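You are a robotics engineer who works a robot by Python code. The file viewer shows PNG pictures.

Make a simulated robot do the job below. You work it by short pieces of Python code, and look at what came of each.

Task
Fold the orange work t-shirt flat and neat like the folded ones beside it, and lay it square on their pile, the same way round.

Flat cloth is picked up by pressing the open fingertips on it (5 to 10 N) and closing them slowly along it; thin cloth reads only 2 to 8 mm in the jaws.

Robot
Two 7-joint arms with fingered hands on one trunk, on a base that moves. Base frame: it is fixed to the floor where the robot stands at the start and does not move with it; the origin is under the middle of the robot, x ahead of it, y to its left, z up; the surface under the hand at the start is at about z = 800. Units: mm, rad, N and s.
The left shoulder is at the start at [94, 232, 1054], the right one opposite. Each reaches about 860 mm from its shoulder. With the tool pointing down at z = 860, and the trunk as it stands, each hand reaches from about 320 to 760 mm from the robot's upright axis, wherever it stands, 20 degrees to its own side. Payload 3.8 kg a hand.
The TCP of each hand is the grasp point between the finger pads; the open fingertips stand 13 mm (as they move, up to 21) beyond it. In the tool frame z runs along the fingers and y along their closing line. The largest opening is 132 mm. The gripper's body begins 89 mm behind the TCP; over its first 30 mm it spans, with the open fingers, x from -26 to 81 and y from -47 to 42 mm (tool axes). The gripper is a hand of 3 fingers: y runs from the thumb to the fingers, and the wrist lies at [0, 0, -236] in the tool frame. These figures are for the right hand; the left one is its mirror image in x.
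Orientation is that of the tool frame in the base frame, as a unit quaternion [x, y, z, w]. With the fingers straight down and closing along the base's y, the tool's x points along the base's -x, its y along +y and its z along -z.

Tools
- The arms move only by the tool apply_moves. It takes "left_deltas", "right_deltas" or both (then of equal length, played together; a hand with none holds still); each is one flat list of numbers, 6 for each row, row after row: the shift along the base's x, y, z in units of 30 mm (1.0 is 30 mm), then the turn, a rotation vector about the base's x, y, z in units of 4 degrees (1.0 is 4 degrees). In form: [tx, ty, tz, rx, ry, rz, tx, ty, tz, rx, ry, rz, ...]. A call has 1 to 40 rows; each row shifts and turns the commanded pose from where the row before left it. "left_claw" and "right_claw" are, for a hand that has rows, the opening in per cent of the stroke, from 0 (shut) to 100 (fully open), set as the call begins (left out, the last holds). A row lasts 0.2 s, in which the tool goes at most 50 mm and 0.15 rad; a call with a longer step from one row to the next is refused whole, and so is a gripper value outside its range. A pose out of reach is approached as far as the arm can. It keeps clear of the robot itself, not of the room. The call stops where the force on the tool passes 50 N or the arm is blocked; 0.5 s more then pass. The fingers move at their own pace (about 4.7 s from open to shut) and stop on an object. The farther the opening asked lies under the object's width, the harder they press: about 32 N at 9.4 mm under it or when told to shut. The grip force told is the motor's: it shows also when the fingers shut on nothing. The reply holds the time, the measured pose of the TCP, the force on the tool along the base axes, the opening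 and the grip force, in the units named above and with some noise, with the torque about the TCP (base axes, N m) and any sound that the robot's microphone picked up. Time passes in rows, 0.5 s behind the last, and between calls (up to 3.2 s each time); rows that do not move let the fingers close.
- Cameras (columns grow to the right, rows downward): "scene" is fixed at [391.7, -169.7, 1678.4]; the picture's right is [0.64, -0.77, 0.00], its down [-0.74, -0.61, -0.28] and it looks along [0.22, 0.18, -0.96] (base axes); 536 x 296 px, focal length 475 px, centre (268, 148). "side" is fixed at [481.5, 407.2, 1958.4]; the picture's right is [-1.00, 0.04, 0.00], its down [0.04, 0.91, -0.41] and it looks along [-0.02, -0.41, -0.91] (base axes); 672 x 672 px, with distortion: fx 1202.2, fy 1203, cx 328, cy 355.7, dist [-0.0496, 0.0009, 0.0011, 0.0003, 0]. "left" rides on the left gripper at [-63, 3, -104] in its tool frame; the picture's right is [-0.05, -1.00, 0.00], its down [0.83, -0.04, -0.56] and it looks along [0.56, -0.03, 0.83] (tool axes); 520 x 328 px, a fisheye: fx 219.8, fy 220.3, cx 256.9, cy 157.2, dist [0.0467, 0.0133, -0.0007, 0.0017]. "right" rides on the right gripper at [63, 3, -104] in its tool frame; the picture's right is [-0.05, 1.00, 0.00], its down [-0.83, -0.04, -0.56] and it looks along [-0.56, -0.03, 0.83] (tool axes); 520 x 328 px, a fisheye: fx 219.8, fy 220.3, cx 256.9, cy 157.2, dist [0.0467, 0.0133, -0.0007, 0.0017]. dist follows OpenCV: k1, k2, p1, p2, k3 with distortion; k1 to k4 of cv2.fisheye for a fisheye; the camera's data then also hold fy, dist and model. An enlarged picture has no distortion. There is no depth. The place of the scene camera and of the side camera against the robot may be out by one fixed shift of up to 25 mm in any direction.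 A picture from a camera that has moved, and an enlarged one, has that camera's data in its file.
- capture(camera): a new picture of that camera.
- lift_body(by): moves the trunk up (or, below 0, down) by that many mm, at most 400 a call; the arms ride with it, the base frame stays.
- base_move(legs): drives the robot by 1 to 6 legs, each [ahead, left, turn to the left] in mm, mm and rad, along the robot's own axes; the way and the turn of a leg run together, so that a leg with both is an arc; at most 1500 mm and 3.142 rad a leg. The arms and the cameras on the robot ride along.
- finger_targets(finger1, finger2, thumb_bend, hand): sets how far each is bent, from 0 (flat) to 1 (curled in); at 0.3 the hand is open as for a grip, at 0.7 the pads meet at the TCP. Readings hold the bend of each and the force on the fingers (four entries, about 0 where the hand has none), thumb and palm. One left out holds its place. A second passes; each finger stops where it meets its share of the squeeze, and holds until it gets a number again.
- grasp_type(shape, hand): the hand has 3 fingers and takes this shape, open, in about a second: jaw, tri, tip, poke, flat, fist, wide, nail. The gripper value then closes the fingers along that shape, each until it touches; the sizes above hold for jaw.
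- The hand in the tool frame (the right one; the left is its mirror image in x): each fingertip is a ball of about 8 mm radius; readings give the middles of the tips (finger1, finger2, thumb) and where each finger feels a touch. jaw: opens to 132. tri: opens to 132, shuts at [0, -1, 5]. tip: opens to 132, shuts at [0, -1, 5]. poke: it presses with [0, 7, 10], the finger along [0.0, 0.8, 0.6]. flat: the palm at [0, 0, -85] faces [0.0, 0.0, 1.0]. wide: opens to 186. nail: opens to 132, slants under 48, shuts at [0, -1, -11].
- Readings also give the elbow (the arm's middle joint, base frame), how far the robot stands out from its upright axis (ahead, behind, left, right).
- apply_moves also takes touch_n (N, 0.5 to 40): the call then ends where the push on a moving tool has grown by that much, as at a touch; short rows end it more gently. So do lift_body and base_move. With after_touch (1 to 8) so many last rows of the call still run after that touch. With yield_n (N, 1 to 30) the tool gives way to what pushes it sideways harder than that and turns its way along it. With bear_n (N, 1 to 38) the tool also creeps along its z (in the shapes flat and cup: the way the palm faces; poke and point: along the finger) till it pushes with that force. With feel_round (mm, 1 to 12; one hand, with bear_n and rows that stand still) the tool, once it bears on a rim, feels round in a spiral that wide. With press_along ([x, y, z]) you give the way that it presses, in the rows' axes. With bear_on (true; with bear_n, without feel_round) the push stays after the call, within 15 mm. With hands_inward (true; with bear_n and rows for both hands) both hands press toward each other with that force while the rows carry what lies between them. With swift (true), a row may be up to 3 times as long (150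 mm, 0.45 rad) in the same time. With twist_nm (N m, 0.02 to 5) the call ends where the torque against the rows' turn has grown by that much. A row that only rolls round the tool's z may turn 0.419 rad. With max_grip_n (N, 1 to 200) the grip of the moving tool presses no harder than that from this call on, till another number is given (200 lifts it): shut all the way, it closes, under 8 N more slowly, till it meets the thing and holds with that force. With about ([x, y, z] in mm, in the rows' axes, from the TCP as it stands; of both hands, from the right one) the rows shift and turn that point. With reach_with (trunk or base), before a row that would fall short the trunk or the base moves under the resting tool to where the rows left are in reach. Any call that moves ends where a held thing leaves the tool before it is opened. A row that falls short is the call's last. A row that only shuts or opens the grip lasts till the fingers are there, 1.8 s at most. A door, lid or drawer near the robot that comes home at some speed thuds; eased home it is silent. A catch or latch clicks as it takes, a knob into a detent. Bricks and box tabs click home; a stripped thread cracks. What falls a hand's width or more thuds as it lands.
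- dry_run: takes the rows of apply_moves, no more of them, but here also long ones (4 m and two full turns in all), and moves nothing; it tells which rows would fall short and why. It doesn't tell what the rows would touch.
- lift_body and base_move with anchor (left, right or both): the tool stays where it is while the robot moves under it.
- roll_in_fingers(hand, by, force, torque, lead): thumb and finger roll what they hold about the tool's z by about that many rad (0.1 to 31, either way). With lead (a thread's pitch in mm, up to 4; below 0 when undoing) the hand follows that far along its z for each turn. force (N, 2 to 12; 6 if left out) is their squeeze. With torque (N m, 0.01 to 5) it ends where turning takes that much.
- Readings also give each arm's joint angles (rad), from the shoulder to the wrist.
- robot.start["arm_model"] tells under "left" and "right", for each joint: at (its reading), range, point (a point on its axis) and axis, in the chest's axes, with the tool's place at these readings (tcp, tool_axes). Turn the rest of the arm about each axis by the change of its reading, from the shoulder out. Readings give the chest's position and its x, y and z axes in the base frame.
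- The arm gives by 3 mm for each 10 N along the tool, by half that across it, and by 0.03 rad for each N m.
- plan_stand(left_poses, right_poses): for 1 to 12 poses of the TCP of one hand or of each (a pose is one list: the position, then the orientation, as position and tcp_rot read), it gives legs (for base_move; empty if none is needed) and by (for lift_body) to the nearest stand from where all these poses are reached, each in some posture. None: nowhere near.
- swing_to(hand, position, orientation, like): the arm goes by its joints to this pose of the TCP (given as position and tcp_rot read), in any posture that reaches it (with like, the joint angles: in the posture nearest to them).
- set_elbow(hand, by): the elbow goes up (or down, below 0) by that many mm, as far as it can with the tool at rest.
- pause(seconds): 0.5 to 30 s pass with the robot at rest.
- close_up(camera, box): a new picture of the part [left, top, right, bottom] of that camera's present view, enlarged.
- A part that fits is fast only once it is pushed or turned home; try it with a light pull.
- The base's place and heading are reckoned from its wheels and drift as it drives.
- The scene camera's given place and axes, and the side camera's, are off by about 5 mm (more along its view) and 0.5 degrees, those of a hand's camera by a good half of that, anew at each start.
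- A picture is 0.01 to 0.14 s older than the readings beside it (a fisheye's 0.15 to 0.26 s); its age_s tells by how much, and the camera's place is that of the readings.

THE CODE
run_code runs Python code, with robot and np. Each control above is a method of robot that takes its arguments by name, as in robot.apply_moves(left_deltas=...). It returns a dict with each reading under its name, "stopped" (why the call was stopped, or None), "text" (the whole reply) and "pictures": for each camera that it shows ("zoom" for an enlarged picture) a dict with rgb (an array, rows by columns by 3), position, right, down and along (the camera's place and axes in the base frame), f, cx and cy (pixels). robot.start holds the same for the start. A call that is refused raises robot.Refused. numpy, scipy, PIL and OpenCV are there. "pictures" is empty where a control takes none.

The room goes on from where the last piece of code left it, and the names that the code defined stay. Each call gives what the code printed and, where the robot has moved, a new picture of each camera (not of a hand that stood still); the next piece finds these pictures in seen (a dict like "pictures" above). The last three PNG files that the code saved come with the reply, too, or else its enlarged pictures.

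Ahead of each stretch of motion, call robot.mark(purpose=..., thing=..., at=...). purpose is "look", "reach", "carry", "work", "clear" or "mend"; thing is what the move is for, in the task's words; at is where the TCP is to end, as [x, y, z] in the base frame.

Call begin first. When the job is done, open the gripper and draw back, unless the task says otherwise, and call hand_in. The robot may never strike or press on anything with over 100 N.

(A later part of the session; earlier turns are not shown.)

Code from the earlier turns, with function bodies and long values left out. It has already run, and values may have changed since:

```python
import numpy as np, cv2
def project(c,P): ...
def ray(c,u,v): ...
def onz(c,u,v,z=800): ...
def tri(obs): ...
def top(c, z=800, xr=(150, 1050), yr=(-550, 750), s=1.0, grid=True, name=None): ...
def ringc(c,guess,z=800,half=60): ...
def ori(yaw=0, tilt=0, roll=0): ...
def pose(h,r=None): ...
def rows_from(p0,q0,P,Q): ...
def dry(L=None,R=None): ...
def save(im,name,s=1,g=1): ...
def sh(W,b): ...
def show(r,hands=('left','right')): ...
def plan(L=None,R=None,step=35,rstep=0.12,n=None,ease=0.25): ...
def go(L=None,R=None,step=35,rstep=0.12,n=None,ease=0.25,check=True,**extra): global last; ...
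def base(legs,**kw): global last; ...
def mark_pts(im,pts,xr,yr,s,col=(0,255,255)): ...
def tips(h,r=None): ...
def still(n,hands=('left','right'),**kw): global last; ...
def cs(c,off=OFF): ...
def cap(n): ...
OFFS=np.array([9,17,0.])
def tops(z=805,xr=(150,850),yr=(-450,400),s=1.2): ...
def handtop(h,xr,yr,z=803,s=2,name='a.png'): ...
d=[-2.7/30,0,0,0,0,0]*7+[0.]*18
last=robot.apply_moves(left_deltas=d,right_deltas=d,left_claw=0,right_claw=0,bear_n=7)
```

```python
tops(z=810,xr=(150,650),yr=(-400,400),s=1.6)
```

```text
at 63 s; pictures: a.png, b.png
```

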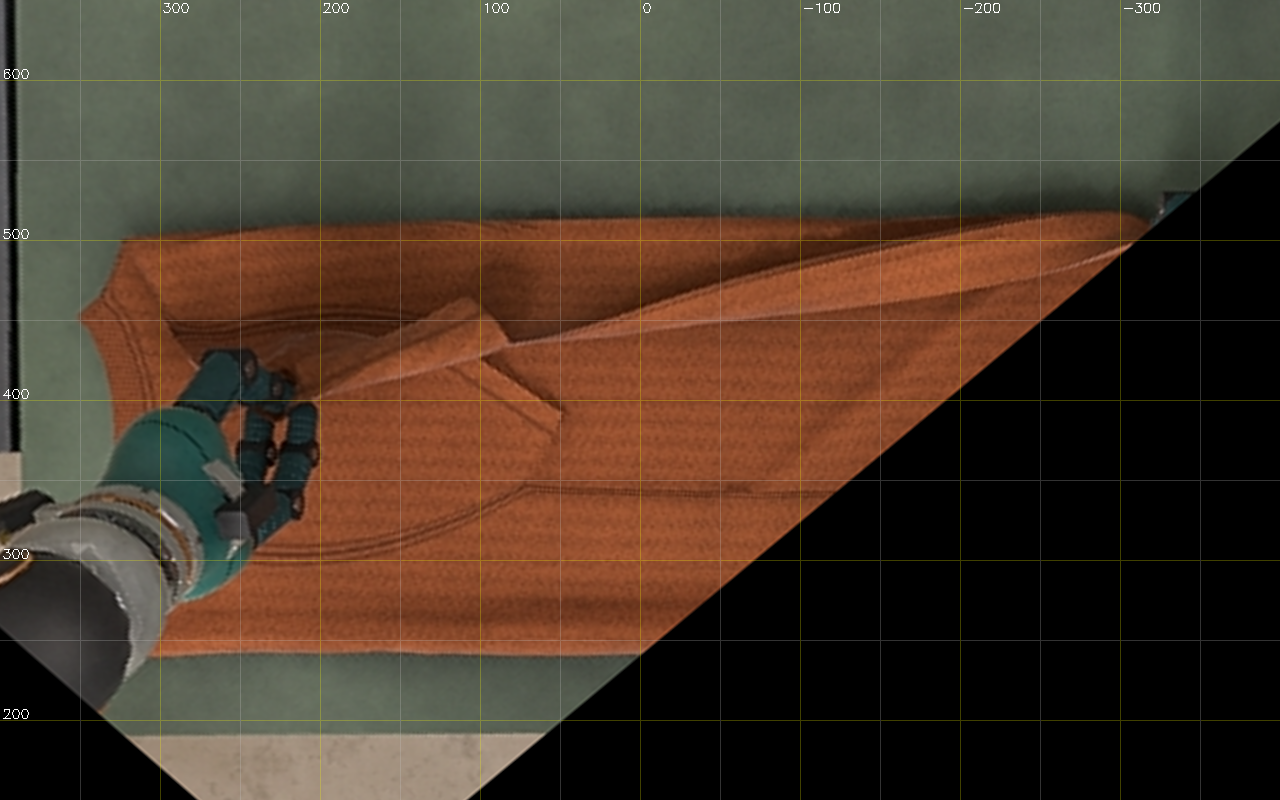

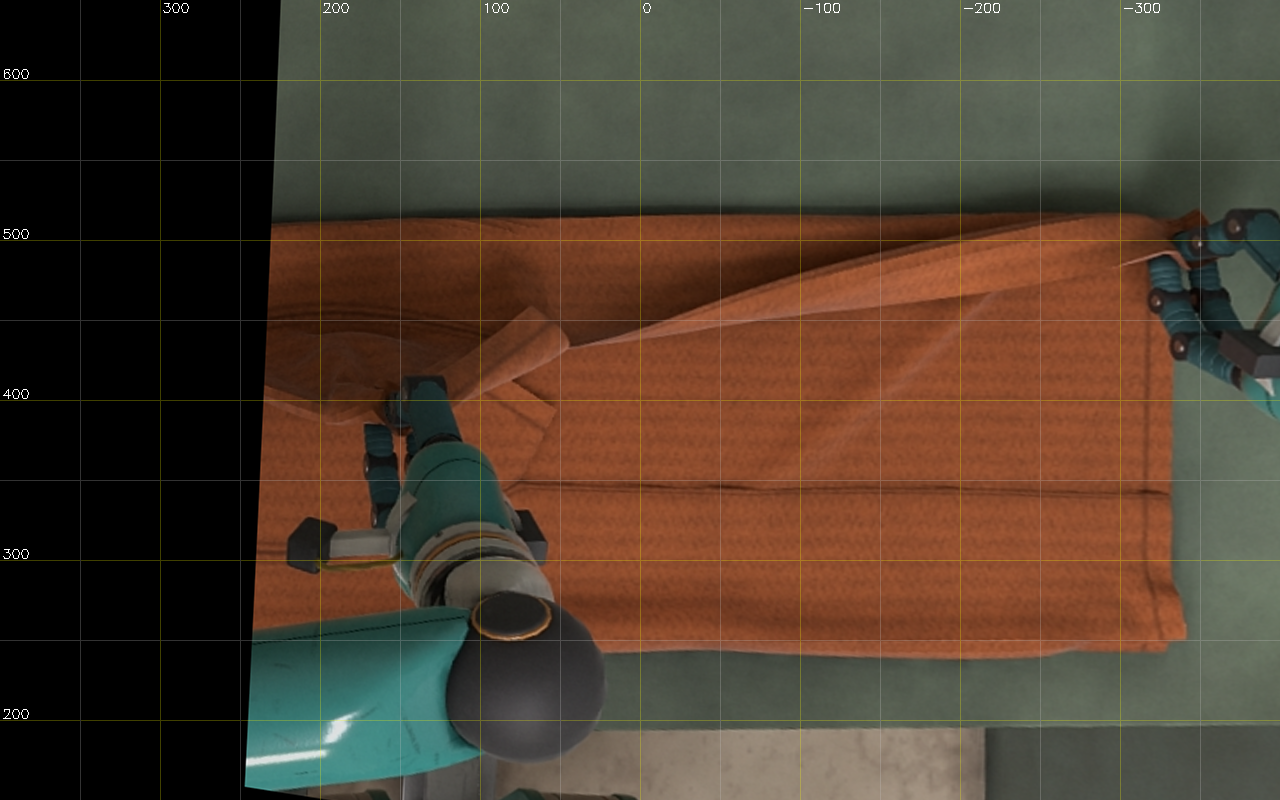

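```python
for tl in (28,24,20,16):
    Lw=[((366,174,884),ori(90,tl)),((350,174,840),ori(90,tl))]
    Rw=[((477,-314,849),ori(90,31)),((467,-314,840),ori(90,35))]
    t=robot.dry_run(**plan(Lw,Rw,step=16))['text']
    print(tl,t[:120])
    if t.startswith('every'): break
go(L=Lw,R=Rw,step=16)
tops(z=810,xr=(150,650),yr=(-400,400),s=1.6)
```

```text
28 every row is in reach
left fingertips at the last pose, as now bent (base frame): [[350.0, 185.0, 834.0], [349.0, 161.0,
t 64.8 stopped None base [-103.6, 8.9, 0.002]
left [350.4, 173.2, 840.1] z [ 0.47  0.   -0.88] y [-0.88 -0.   -0.47] F [-0.1, 0.2, 0.1] gap 0.0 grip 31.8 ff [0.0, 0.0, 0.0, 0.1, 0.0, 0.0] elbow [219.9, 471.1, 1039.9]
right [467.2, -314.8, 840.6] z [ 0.57  0.   -0.82] y [-0.82 -0.   -0.57] F [0.2, 0.3, 0.3] gap 0.0 grip 31.8 ff [0.0, 0.0, 0.0, 0.1, 0.0, 0.0] elbow [119.1, -484.1, 1159.2]
at 65 s; pictures: scene, right, left, side, a.png, b.png
```

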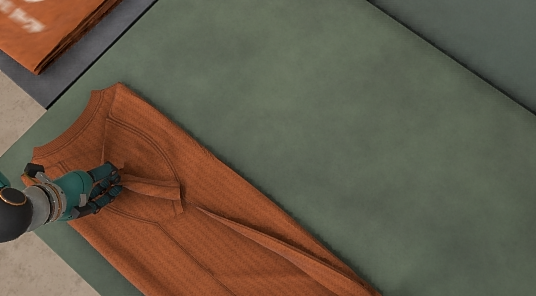

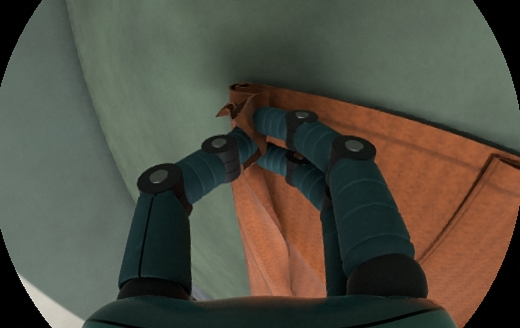

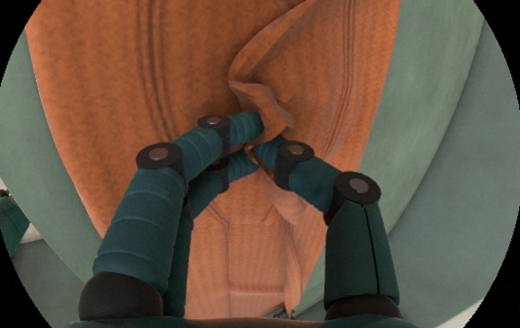

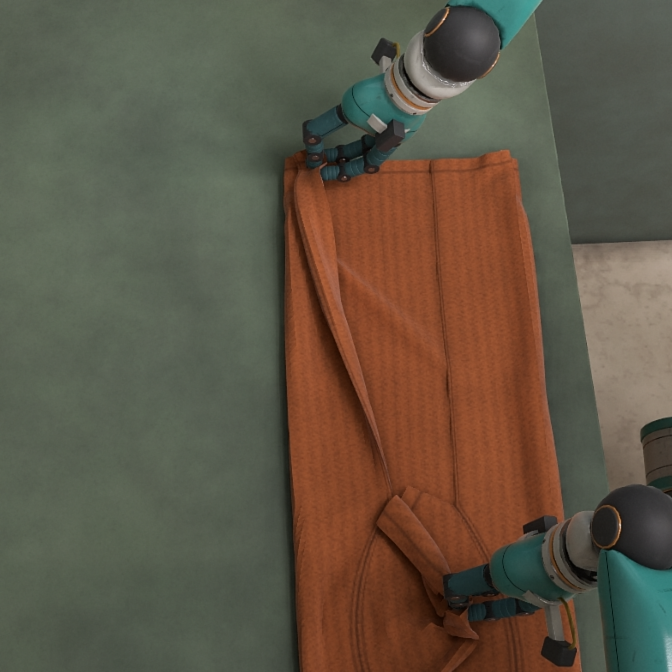

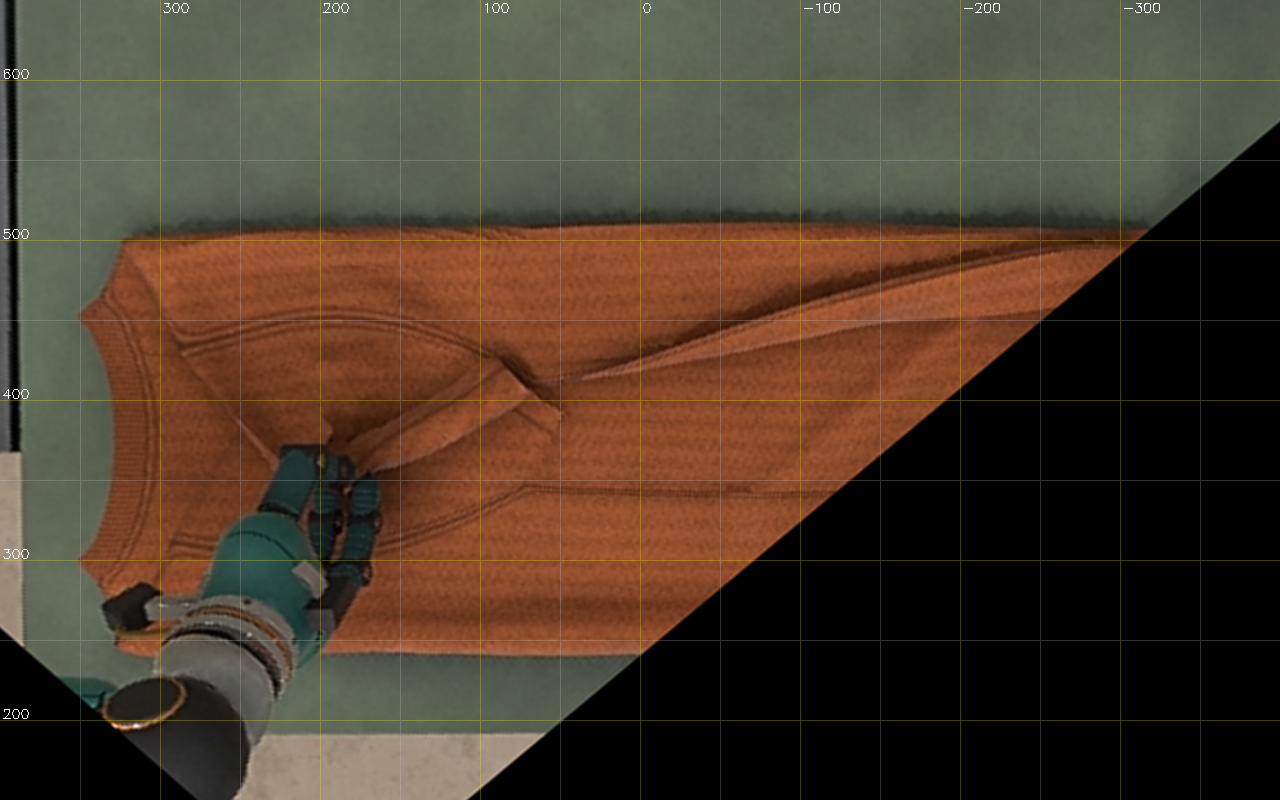

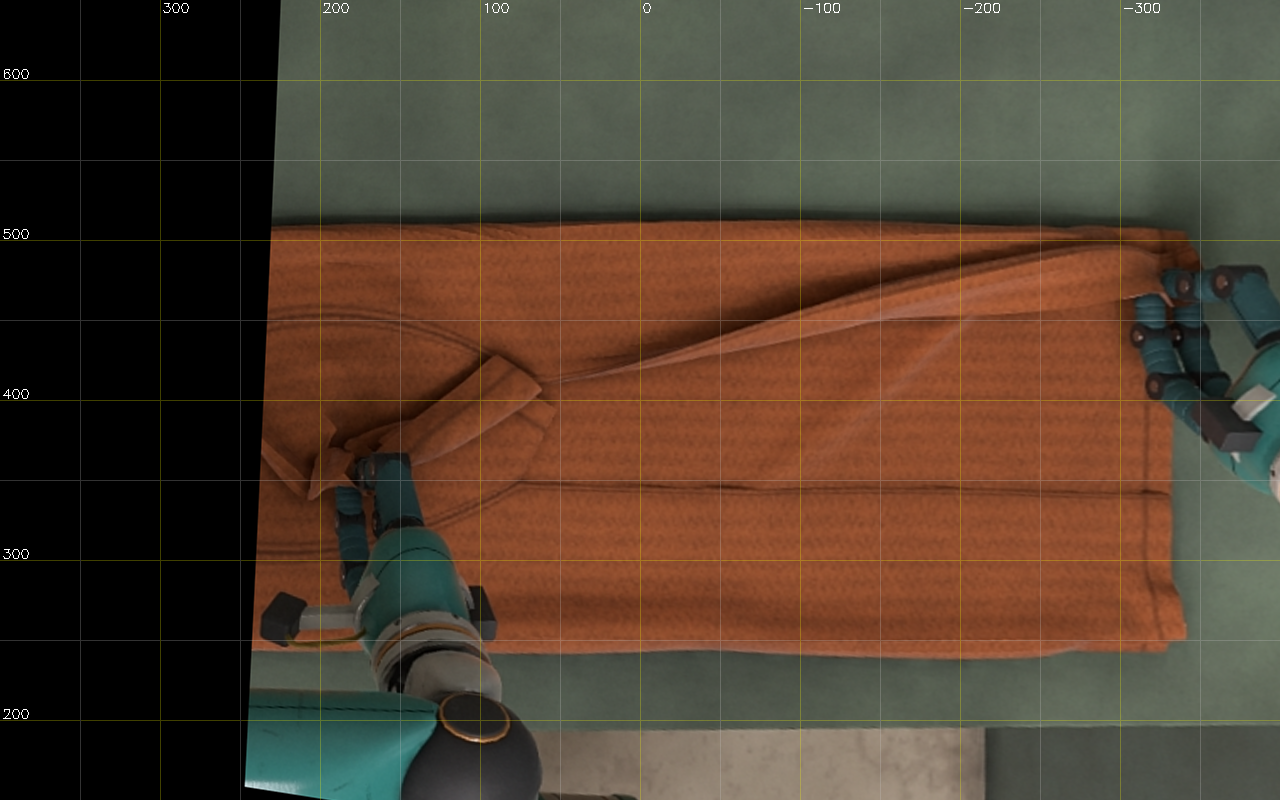

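```python
robot.mark(purpose='clear',thing='orange t-shirt: let go of the second fold',at=[350,174,840])
still(5,left_claw=30,right_claw=30)
tops(z=810,xr=(150,650),yr=(-400,400),s=1.6)
```

```text
t 66.5 stopped None base [-103.6, 8.9, 0.002]
left [350.4, 173.2, 840.2] z [ 0.47  0.   -0.88] y [-0.88 -0.   -0.47] F [0.0, 0.2, 0.0] gap 39.4 grip 0.0 ff [0.0, 0.1, 0.0, 0.0, 0.1, 0.0] elbow [219.9, 471.1, 1039.9]
right [467.1, -314.8, 840.6] z [ 0.57  0.   -0.82] y [-0.82  0.   -0.57] F [0.3, 0.0, 0.3] gap 40.3 grip 0.0 ff [0.0, 0.0, 0.0, 0.1, 0.0, 0.0] elbow [119.1, -484.1, 1159.2]
at 67 s; pictures: scene, right, left, side, a.png, b.png
```

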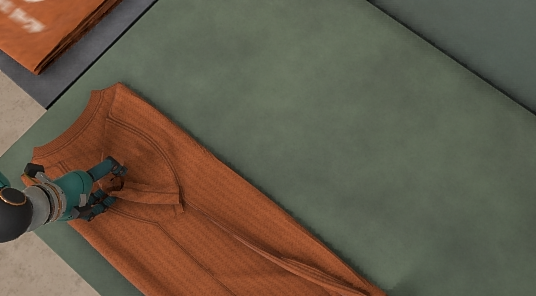

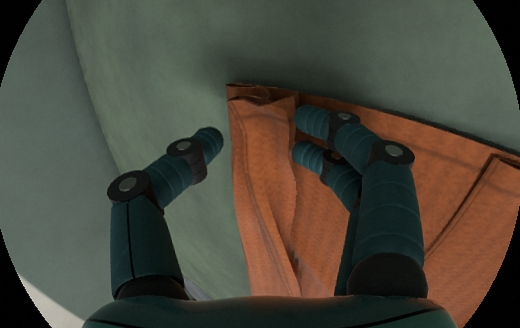

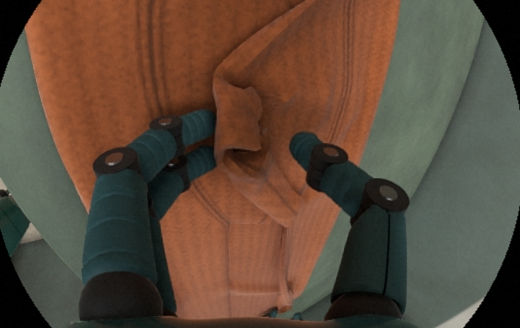

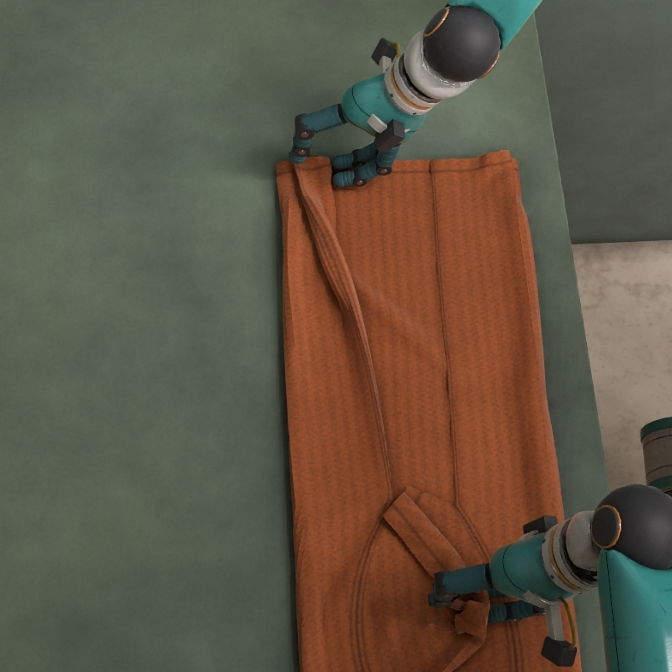

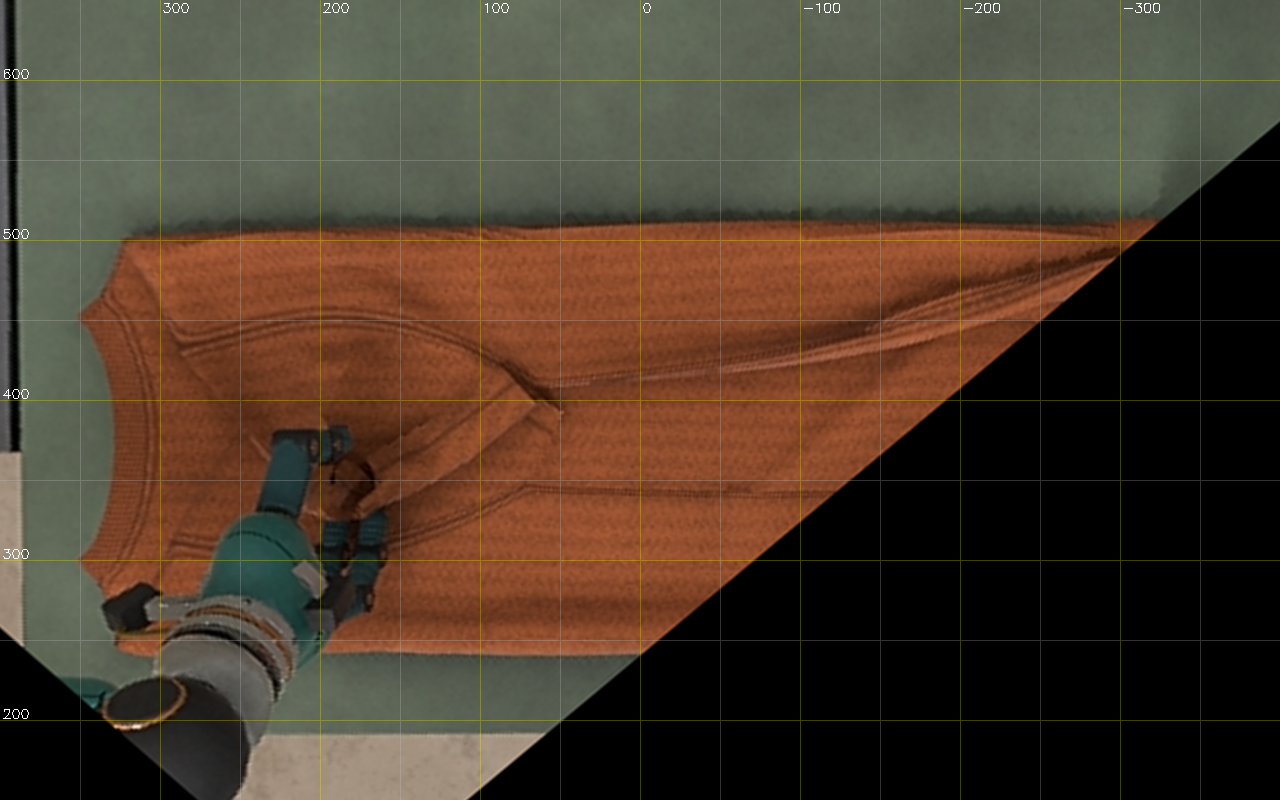

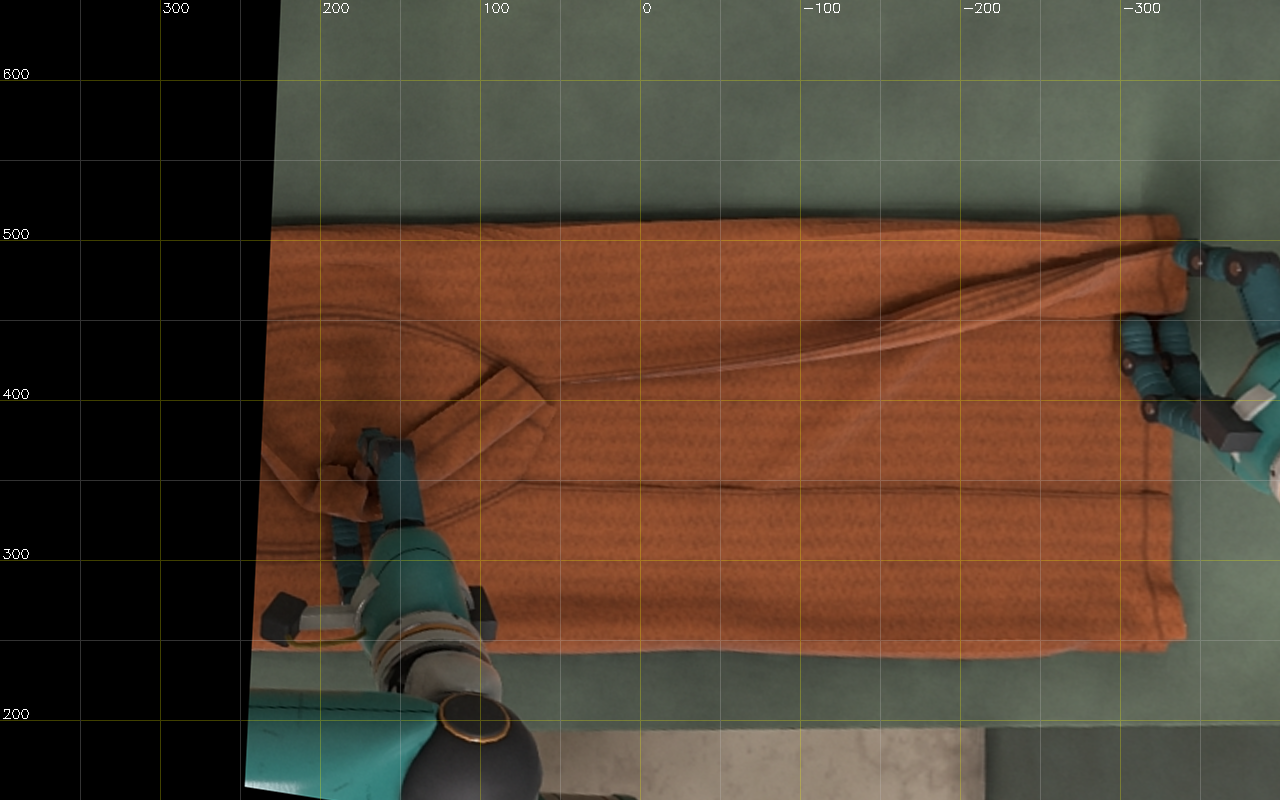

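```python
A=robot.close_up(camera='left',box=[170,30,350,240])['pictures']['zoom'];B=robot.close_up(camera='right',box=[190,60,340,210])['pictures']['zoom'];C=robot.close_up(camera='side',box=[360,470,540,672])['pictures']['zoom']
save(A['rgb'],'a.png',1.5,0.8);save(B['rgb'],'b.png',1.5,0.8);save(C['rgb'],'c.png',1.2,0.8)
print(tips('left').round(0),tips('right').round(0))
D=robot.close_up(camera='side',box=[260,120,400,260])['pictures']['zoom']
```

```text
[[328. 185. 823.]
 [328. 162. 822.]
 [377. 173. 850.]] [[ 446. -327.  820.]
 [ 446. -303.  820.]
 [ 493. -314.  854.]]
at 67 s; pictures: a.png, b.png, c.png
```

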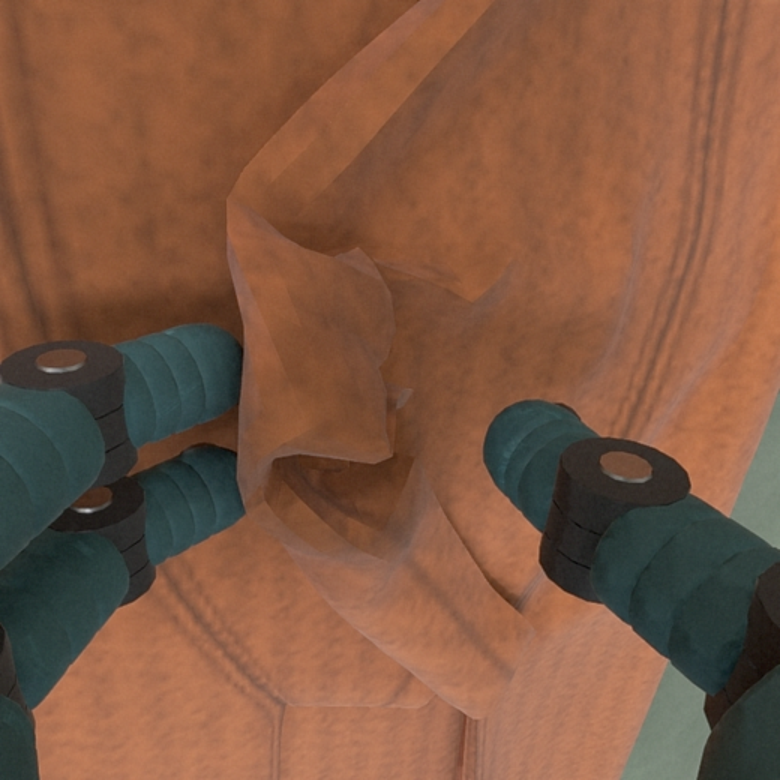

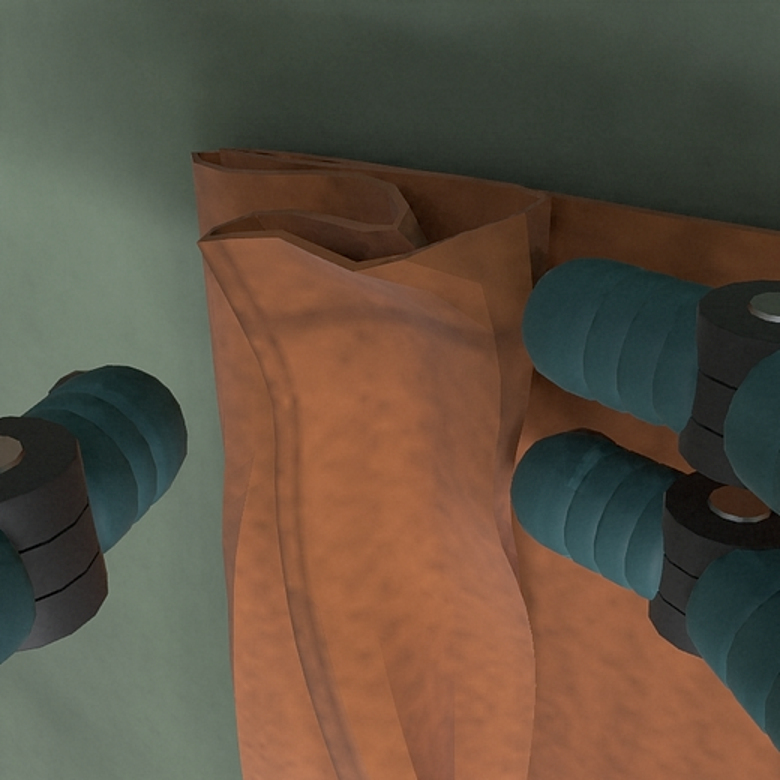

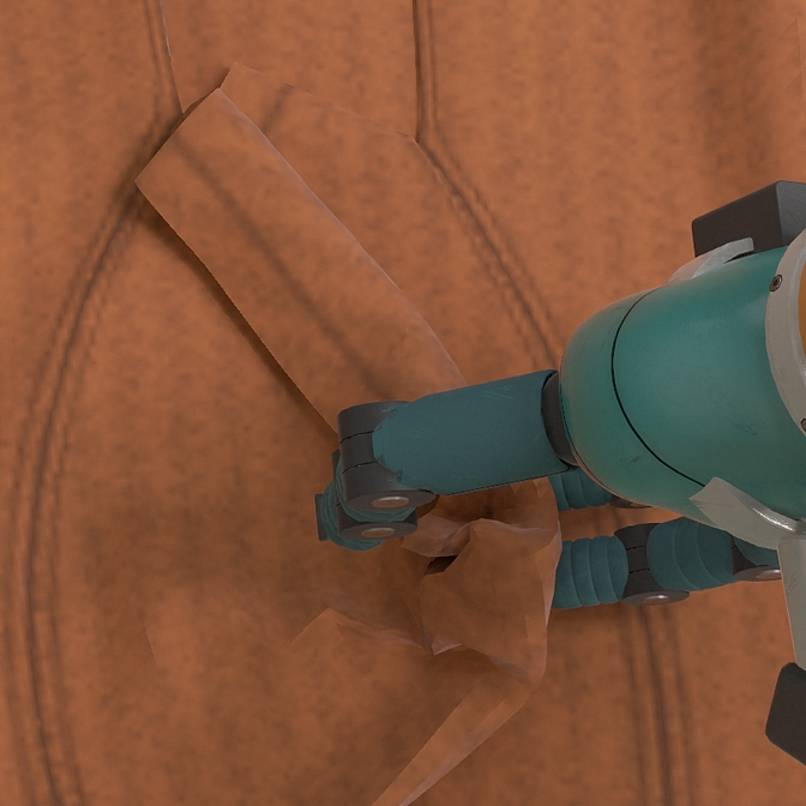

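```python
def at_thumb(p,q,gap=50): return (np.array(p,float)-q.apply([0,-(gap/2+9),4]),q)
robot.mark(purpose='work',thing='orange t-shirt: smooth the cuff and hem corner flat',at=[240,165,845])
Lw=[at_thumb((388,170,838),ori(90,5)),at_thumb((384,168,823),ori(90,-15)),at_thumb((330,166,822),ori(90,-20)),at_thumb((285,166,823),ori(90,-20)),at_thumb((265,166,832),ori(90,-20))]
Rw=[at_thumb((510,-314,842),ori(90,8)),at_thumb((508,-314,826),ori(90,-15)),at_thumb((460,-314,822),ori(90,-20)),at_thumb((420,-314,821),ori(90,-20)),at_thumb((398,-314,826),ori(90,-20))]
go(L=Lw,R=Rw,step=14,rstep=0.13,left_claw=38,right_claw=38,ease=0.15)
tops(z=810,xr=(150,650),yr=(-400,400),s=1.6)
```

```text
NOT MOVED: right hand would fall short: row 7, 8 (row 7: joint 2 at its end (1 is at the shoulder); short by 1.0 mm and 0.087 rad; another posture of the arm reaches the last pose; with reach_with the robot looks for a place from which the rows are in reach)
left fingertips at the last pose, as now bent (base frame): [[206.0, 178.0, 852.0], [206.0, 154.0, 852.0], [260.0, 166.0, 834.0]]
right fingertips at the last pose, as now bent (base frame): [[339.0, -326.0, 846.0], [339.0, -302.0, 846.0], [393.0, -314.0, 828.0]]
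Traceback (most recent call last):
  File "code29", line 6, in <module>
    go(L=Lw,R=Rw,step=14,rstep=0.13,left_claw=38,right_claw=38,ease=0.15)
    ~~^^^^^^^^^^^^^^^^^^^^^^^^^^^^^^^^^^^^^^^^^^^^^^^^^^^^^^^^^^^^^^^^^^^
  File "code9", line 32, in go
    if not t.startswith('every'): print('NOT MOVED:',t); raise RuntimeError('out of reach')
                                                         ^^^^^^^^^^^^^^^^^^^^^^^^^^^^^^^^^^
RuntimeError: out of reach
at 67 s; pictures: scene, side
```

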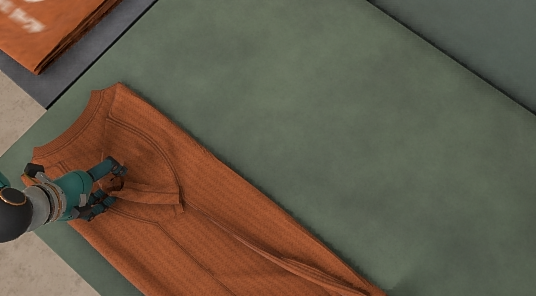

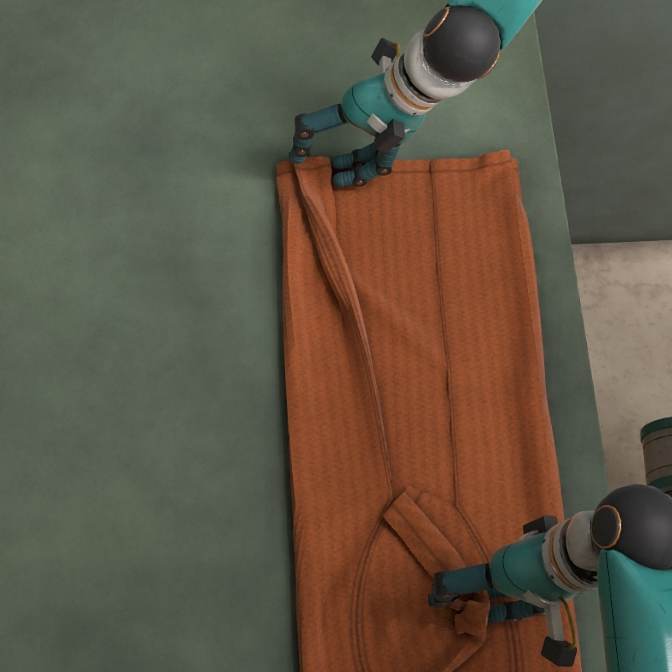

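```python
Rw=[at_thumb((508,-314,842),ori(90,12)),at_thumb((507,-314,826),ori(90,-6)),at_thumb((460,-314,822),ori(90,-13)),at_thumb((420,-314,821),ori(90,-18)),at_thumb((398,-314,826),ori(90,-20))]
go(L=Lw,R=Rw,step=14,rstep=0.13,left_claw=38,right_claw=38,ease=0.15)
tops(z=810,xr=(150,650),yr=(-400,400),s=1.6)
```

```text
t 70.5 stopped None base [-103.6, 8.9, 0.002]
left [234.2, 166.5, 847.6] z [-0.34  0.01 -0.94] y [-0.94  0.    0.34] F [0.7, -0.5, -0.4] gap 49.6 grip 0.1 ff [0.1, 0.1, 0.0, 0.0, 0.0, 0.0] elbow [237.8, 452.1, 1039.1]
right [366.9, -314.4, 841.5] z [-0.3  -0.   -0.95] y [-0.95  0.    0.3 ] F [0.0, 0.3, 0.3] gap 49.9 grip 0.1 ff [0.1, 0.0, 0.0, 0.0, 0.0, 0.0] elbow [177.0, -447.0, 1126.8]
at 71 s; pictures: scene, right, left, side, a.png, b.png
```

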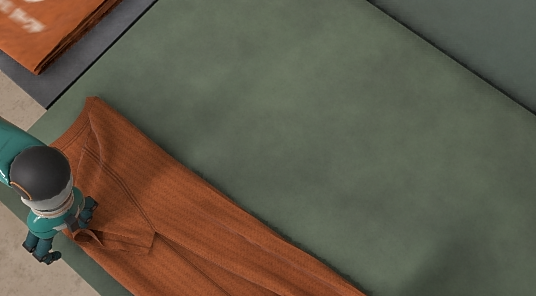

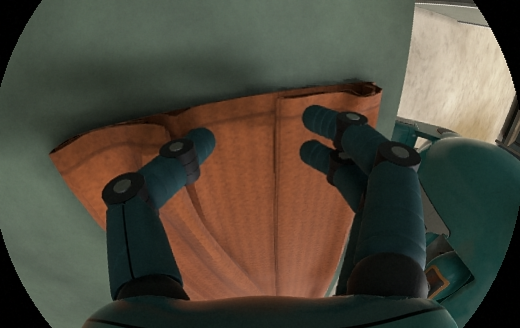

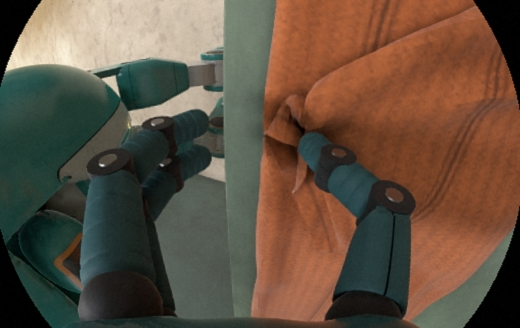

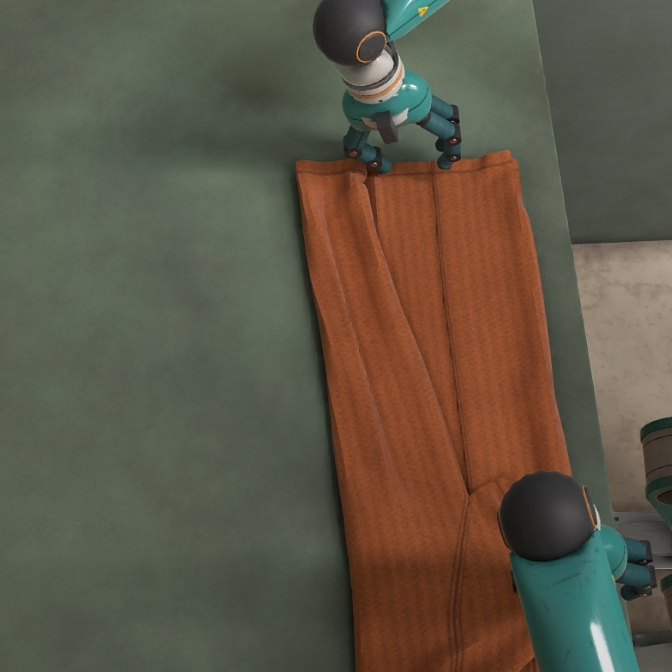

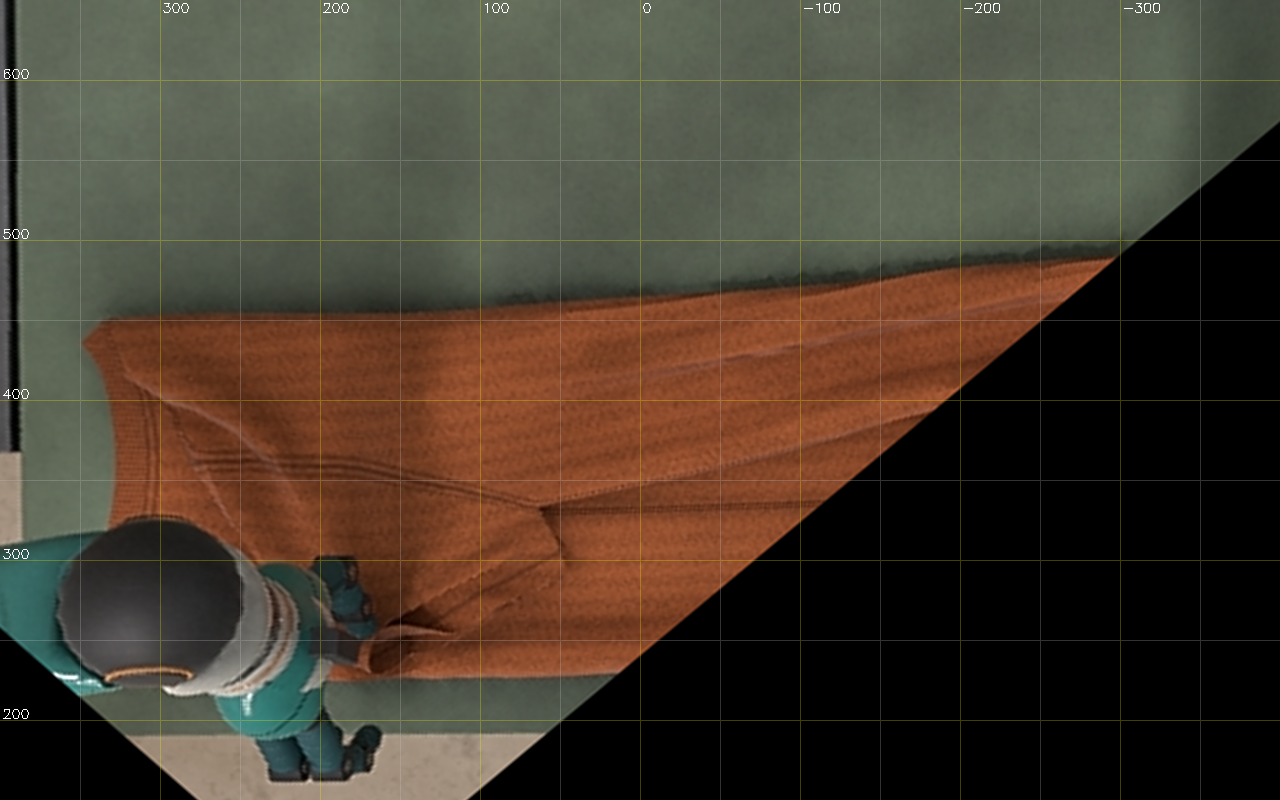

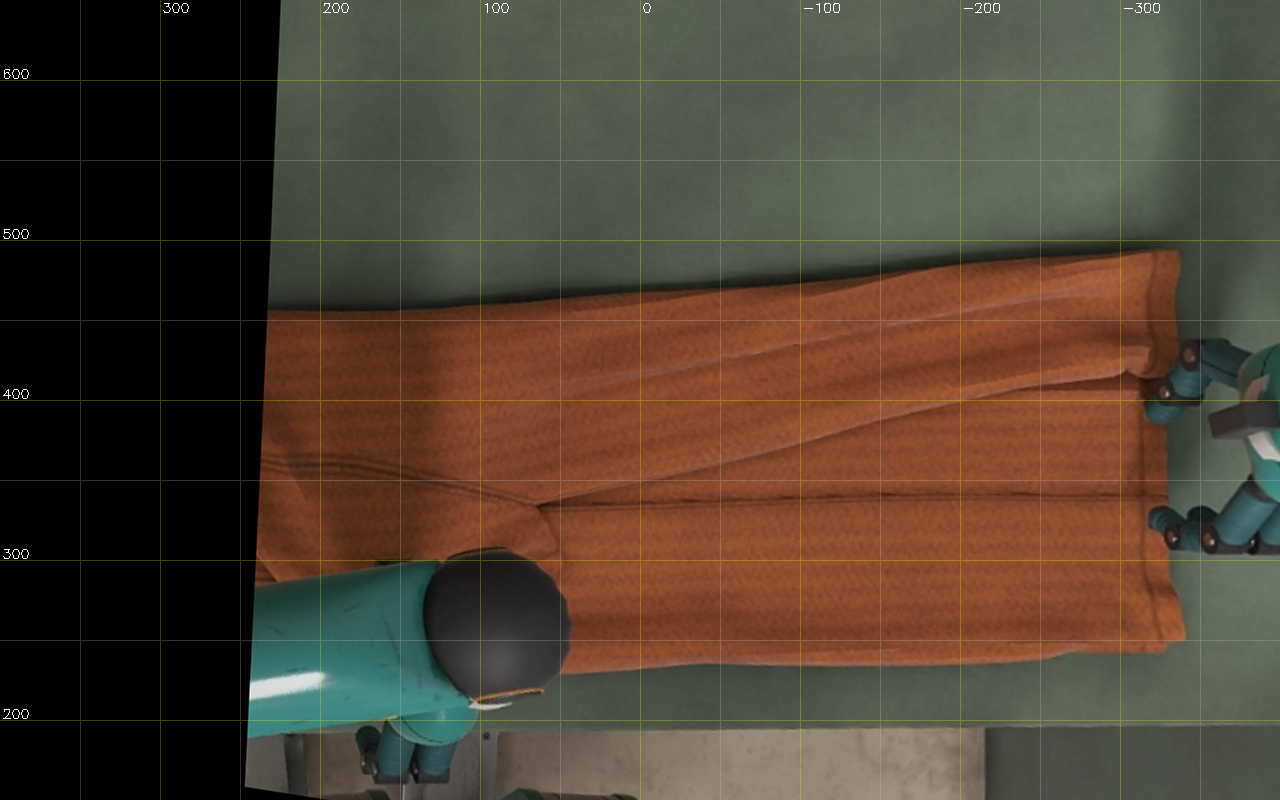

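```python
A=robot.close_up(camera='left',box=[230,50,400,240])['pictures']['zoom'];B=robot.close_up(camera='right',box=[40,70,260,230])['pictures']['zoom'];C=robot.close_up(camera='scene',box=[20,170,180,290])['pictures']['zoom']
save(A['rgb'],'a.png',1.5,0.8);save(B['rgb'],'b.png',1.8,0.8);save(C['rgb'],'c.png',2,0.8)
print(tips('left').round(0),tips('right').round(0))
```

```text
[[201. 179. 854.]
 [201. 155. 855.]
 [265. 167. 832.]] [[ 333. -327.  847.]
 [ 334. -302.  846.]
 [ 398. -315.  828.]]
at 71 s; pictures: a.png, b.png, c.png
```

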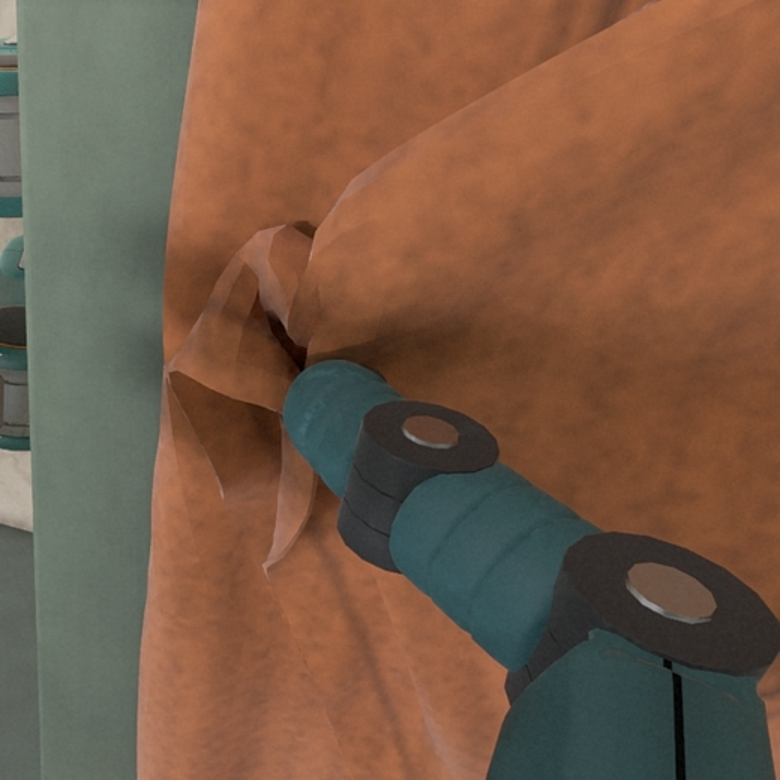

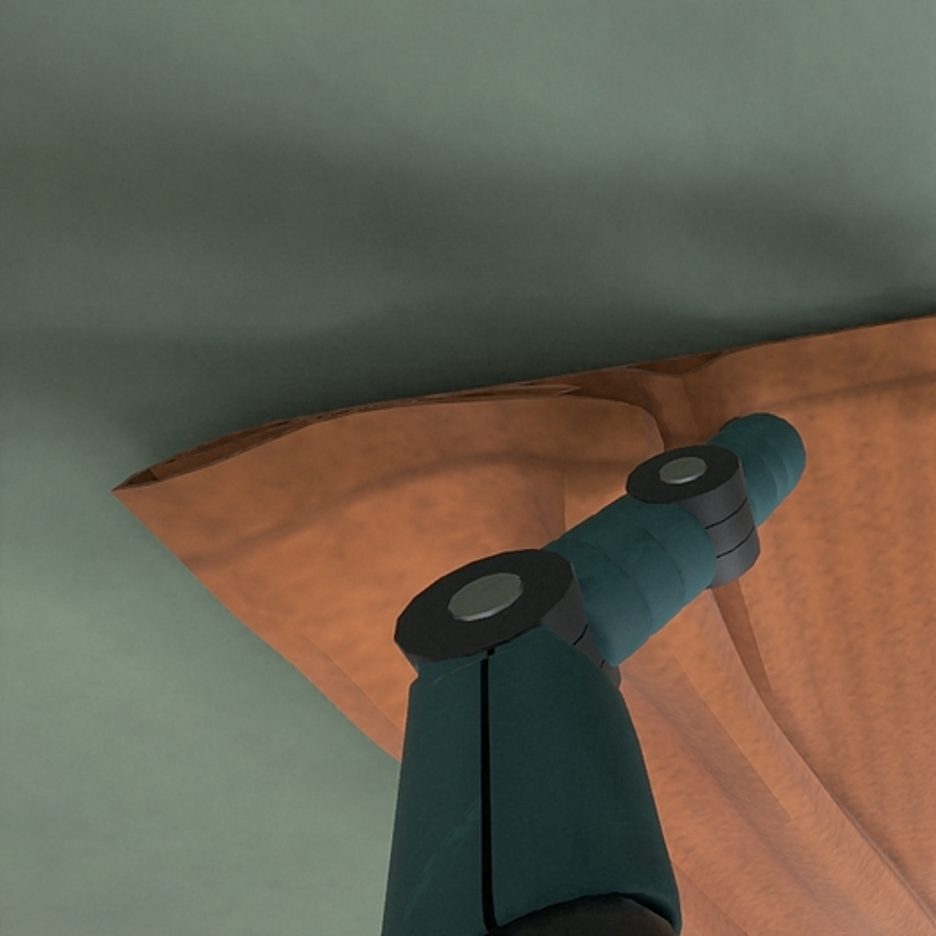

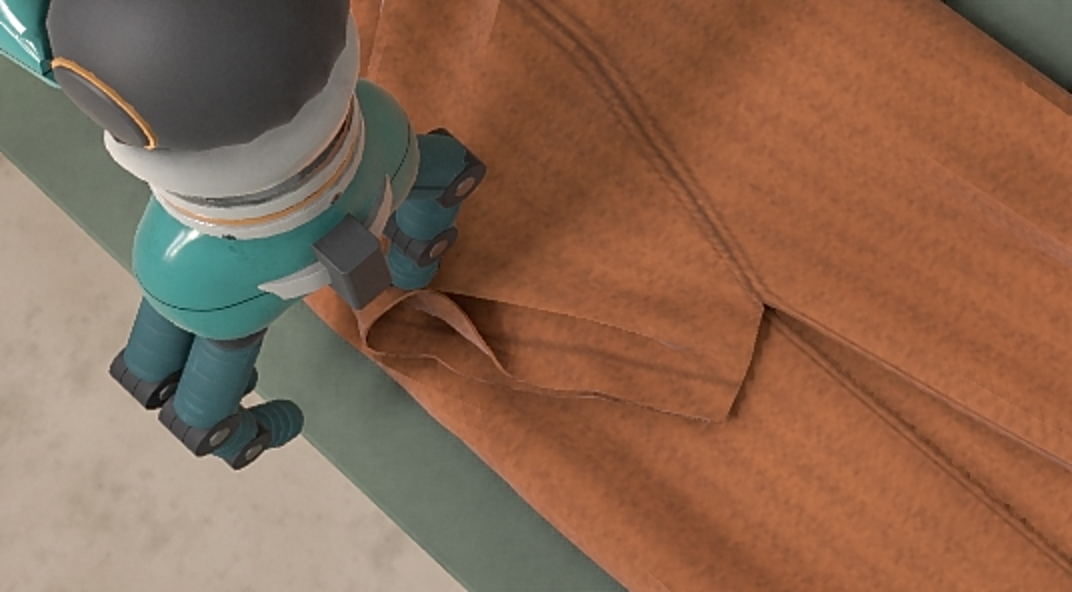

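```python
Cs=cs(C)
for p in tips('left'): print((project(Cs,p)*2).round(0),(project(A,p)*1.5).round(0))
print('apex',tri([(Cs,367/2,349/2),(A,168/1.5,372/1.5)]))
print('junction',tri([(Cs,510/2,375/2),(A,265/1.5,570/1.5)]))
print('top edge',tri([(Cs,425/2,291/2),(A,280/1.5,410/1.5)]))
print('low cuff corner',onz(Cs,727/2,420/2,812))
C2=robot.close_up(camera='scene',box=[55,210,125,265])['pictures']['zoom']; save(C2['rgb'],'a.png',2,0.8)
A2=robot.close_up(camera='left',box=[250,80,340,200])['pictures']['zoom']; save(A2['rgb'],'b.png',1.8,0.7)
D=robot.close_up(camera='side',box=[280,140,420,280])['pictures']['zoom']; save(D['rgb'],'c.png',1.3,0.8)
```

```text
[230. 366.] [-64. 309.]
[277. 412.] [-53. 437.]
[410. 255.] [343. 395.]
apex (array([230.4260139 , 158.42284338, 821.45989547]), [np.float64(0.6), np.float64(0.6)])
junction (array([256.35262461, 113.04461281, 819.31131586]), [np.float64(0.3), np.float64(0.3)])
top edge (array([256.1063853 , 156.7431328 , 823.50376467]), [np.float64(1.9), np.float64(1.9)])
low cuff corner [293.86572908  43.67069293 812.        ]
at 71 s; pictures: a.png, b.png, c.png
```

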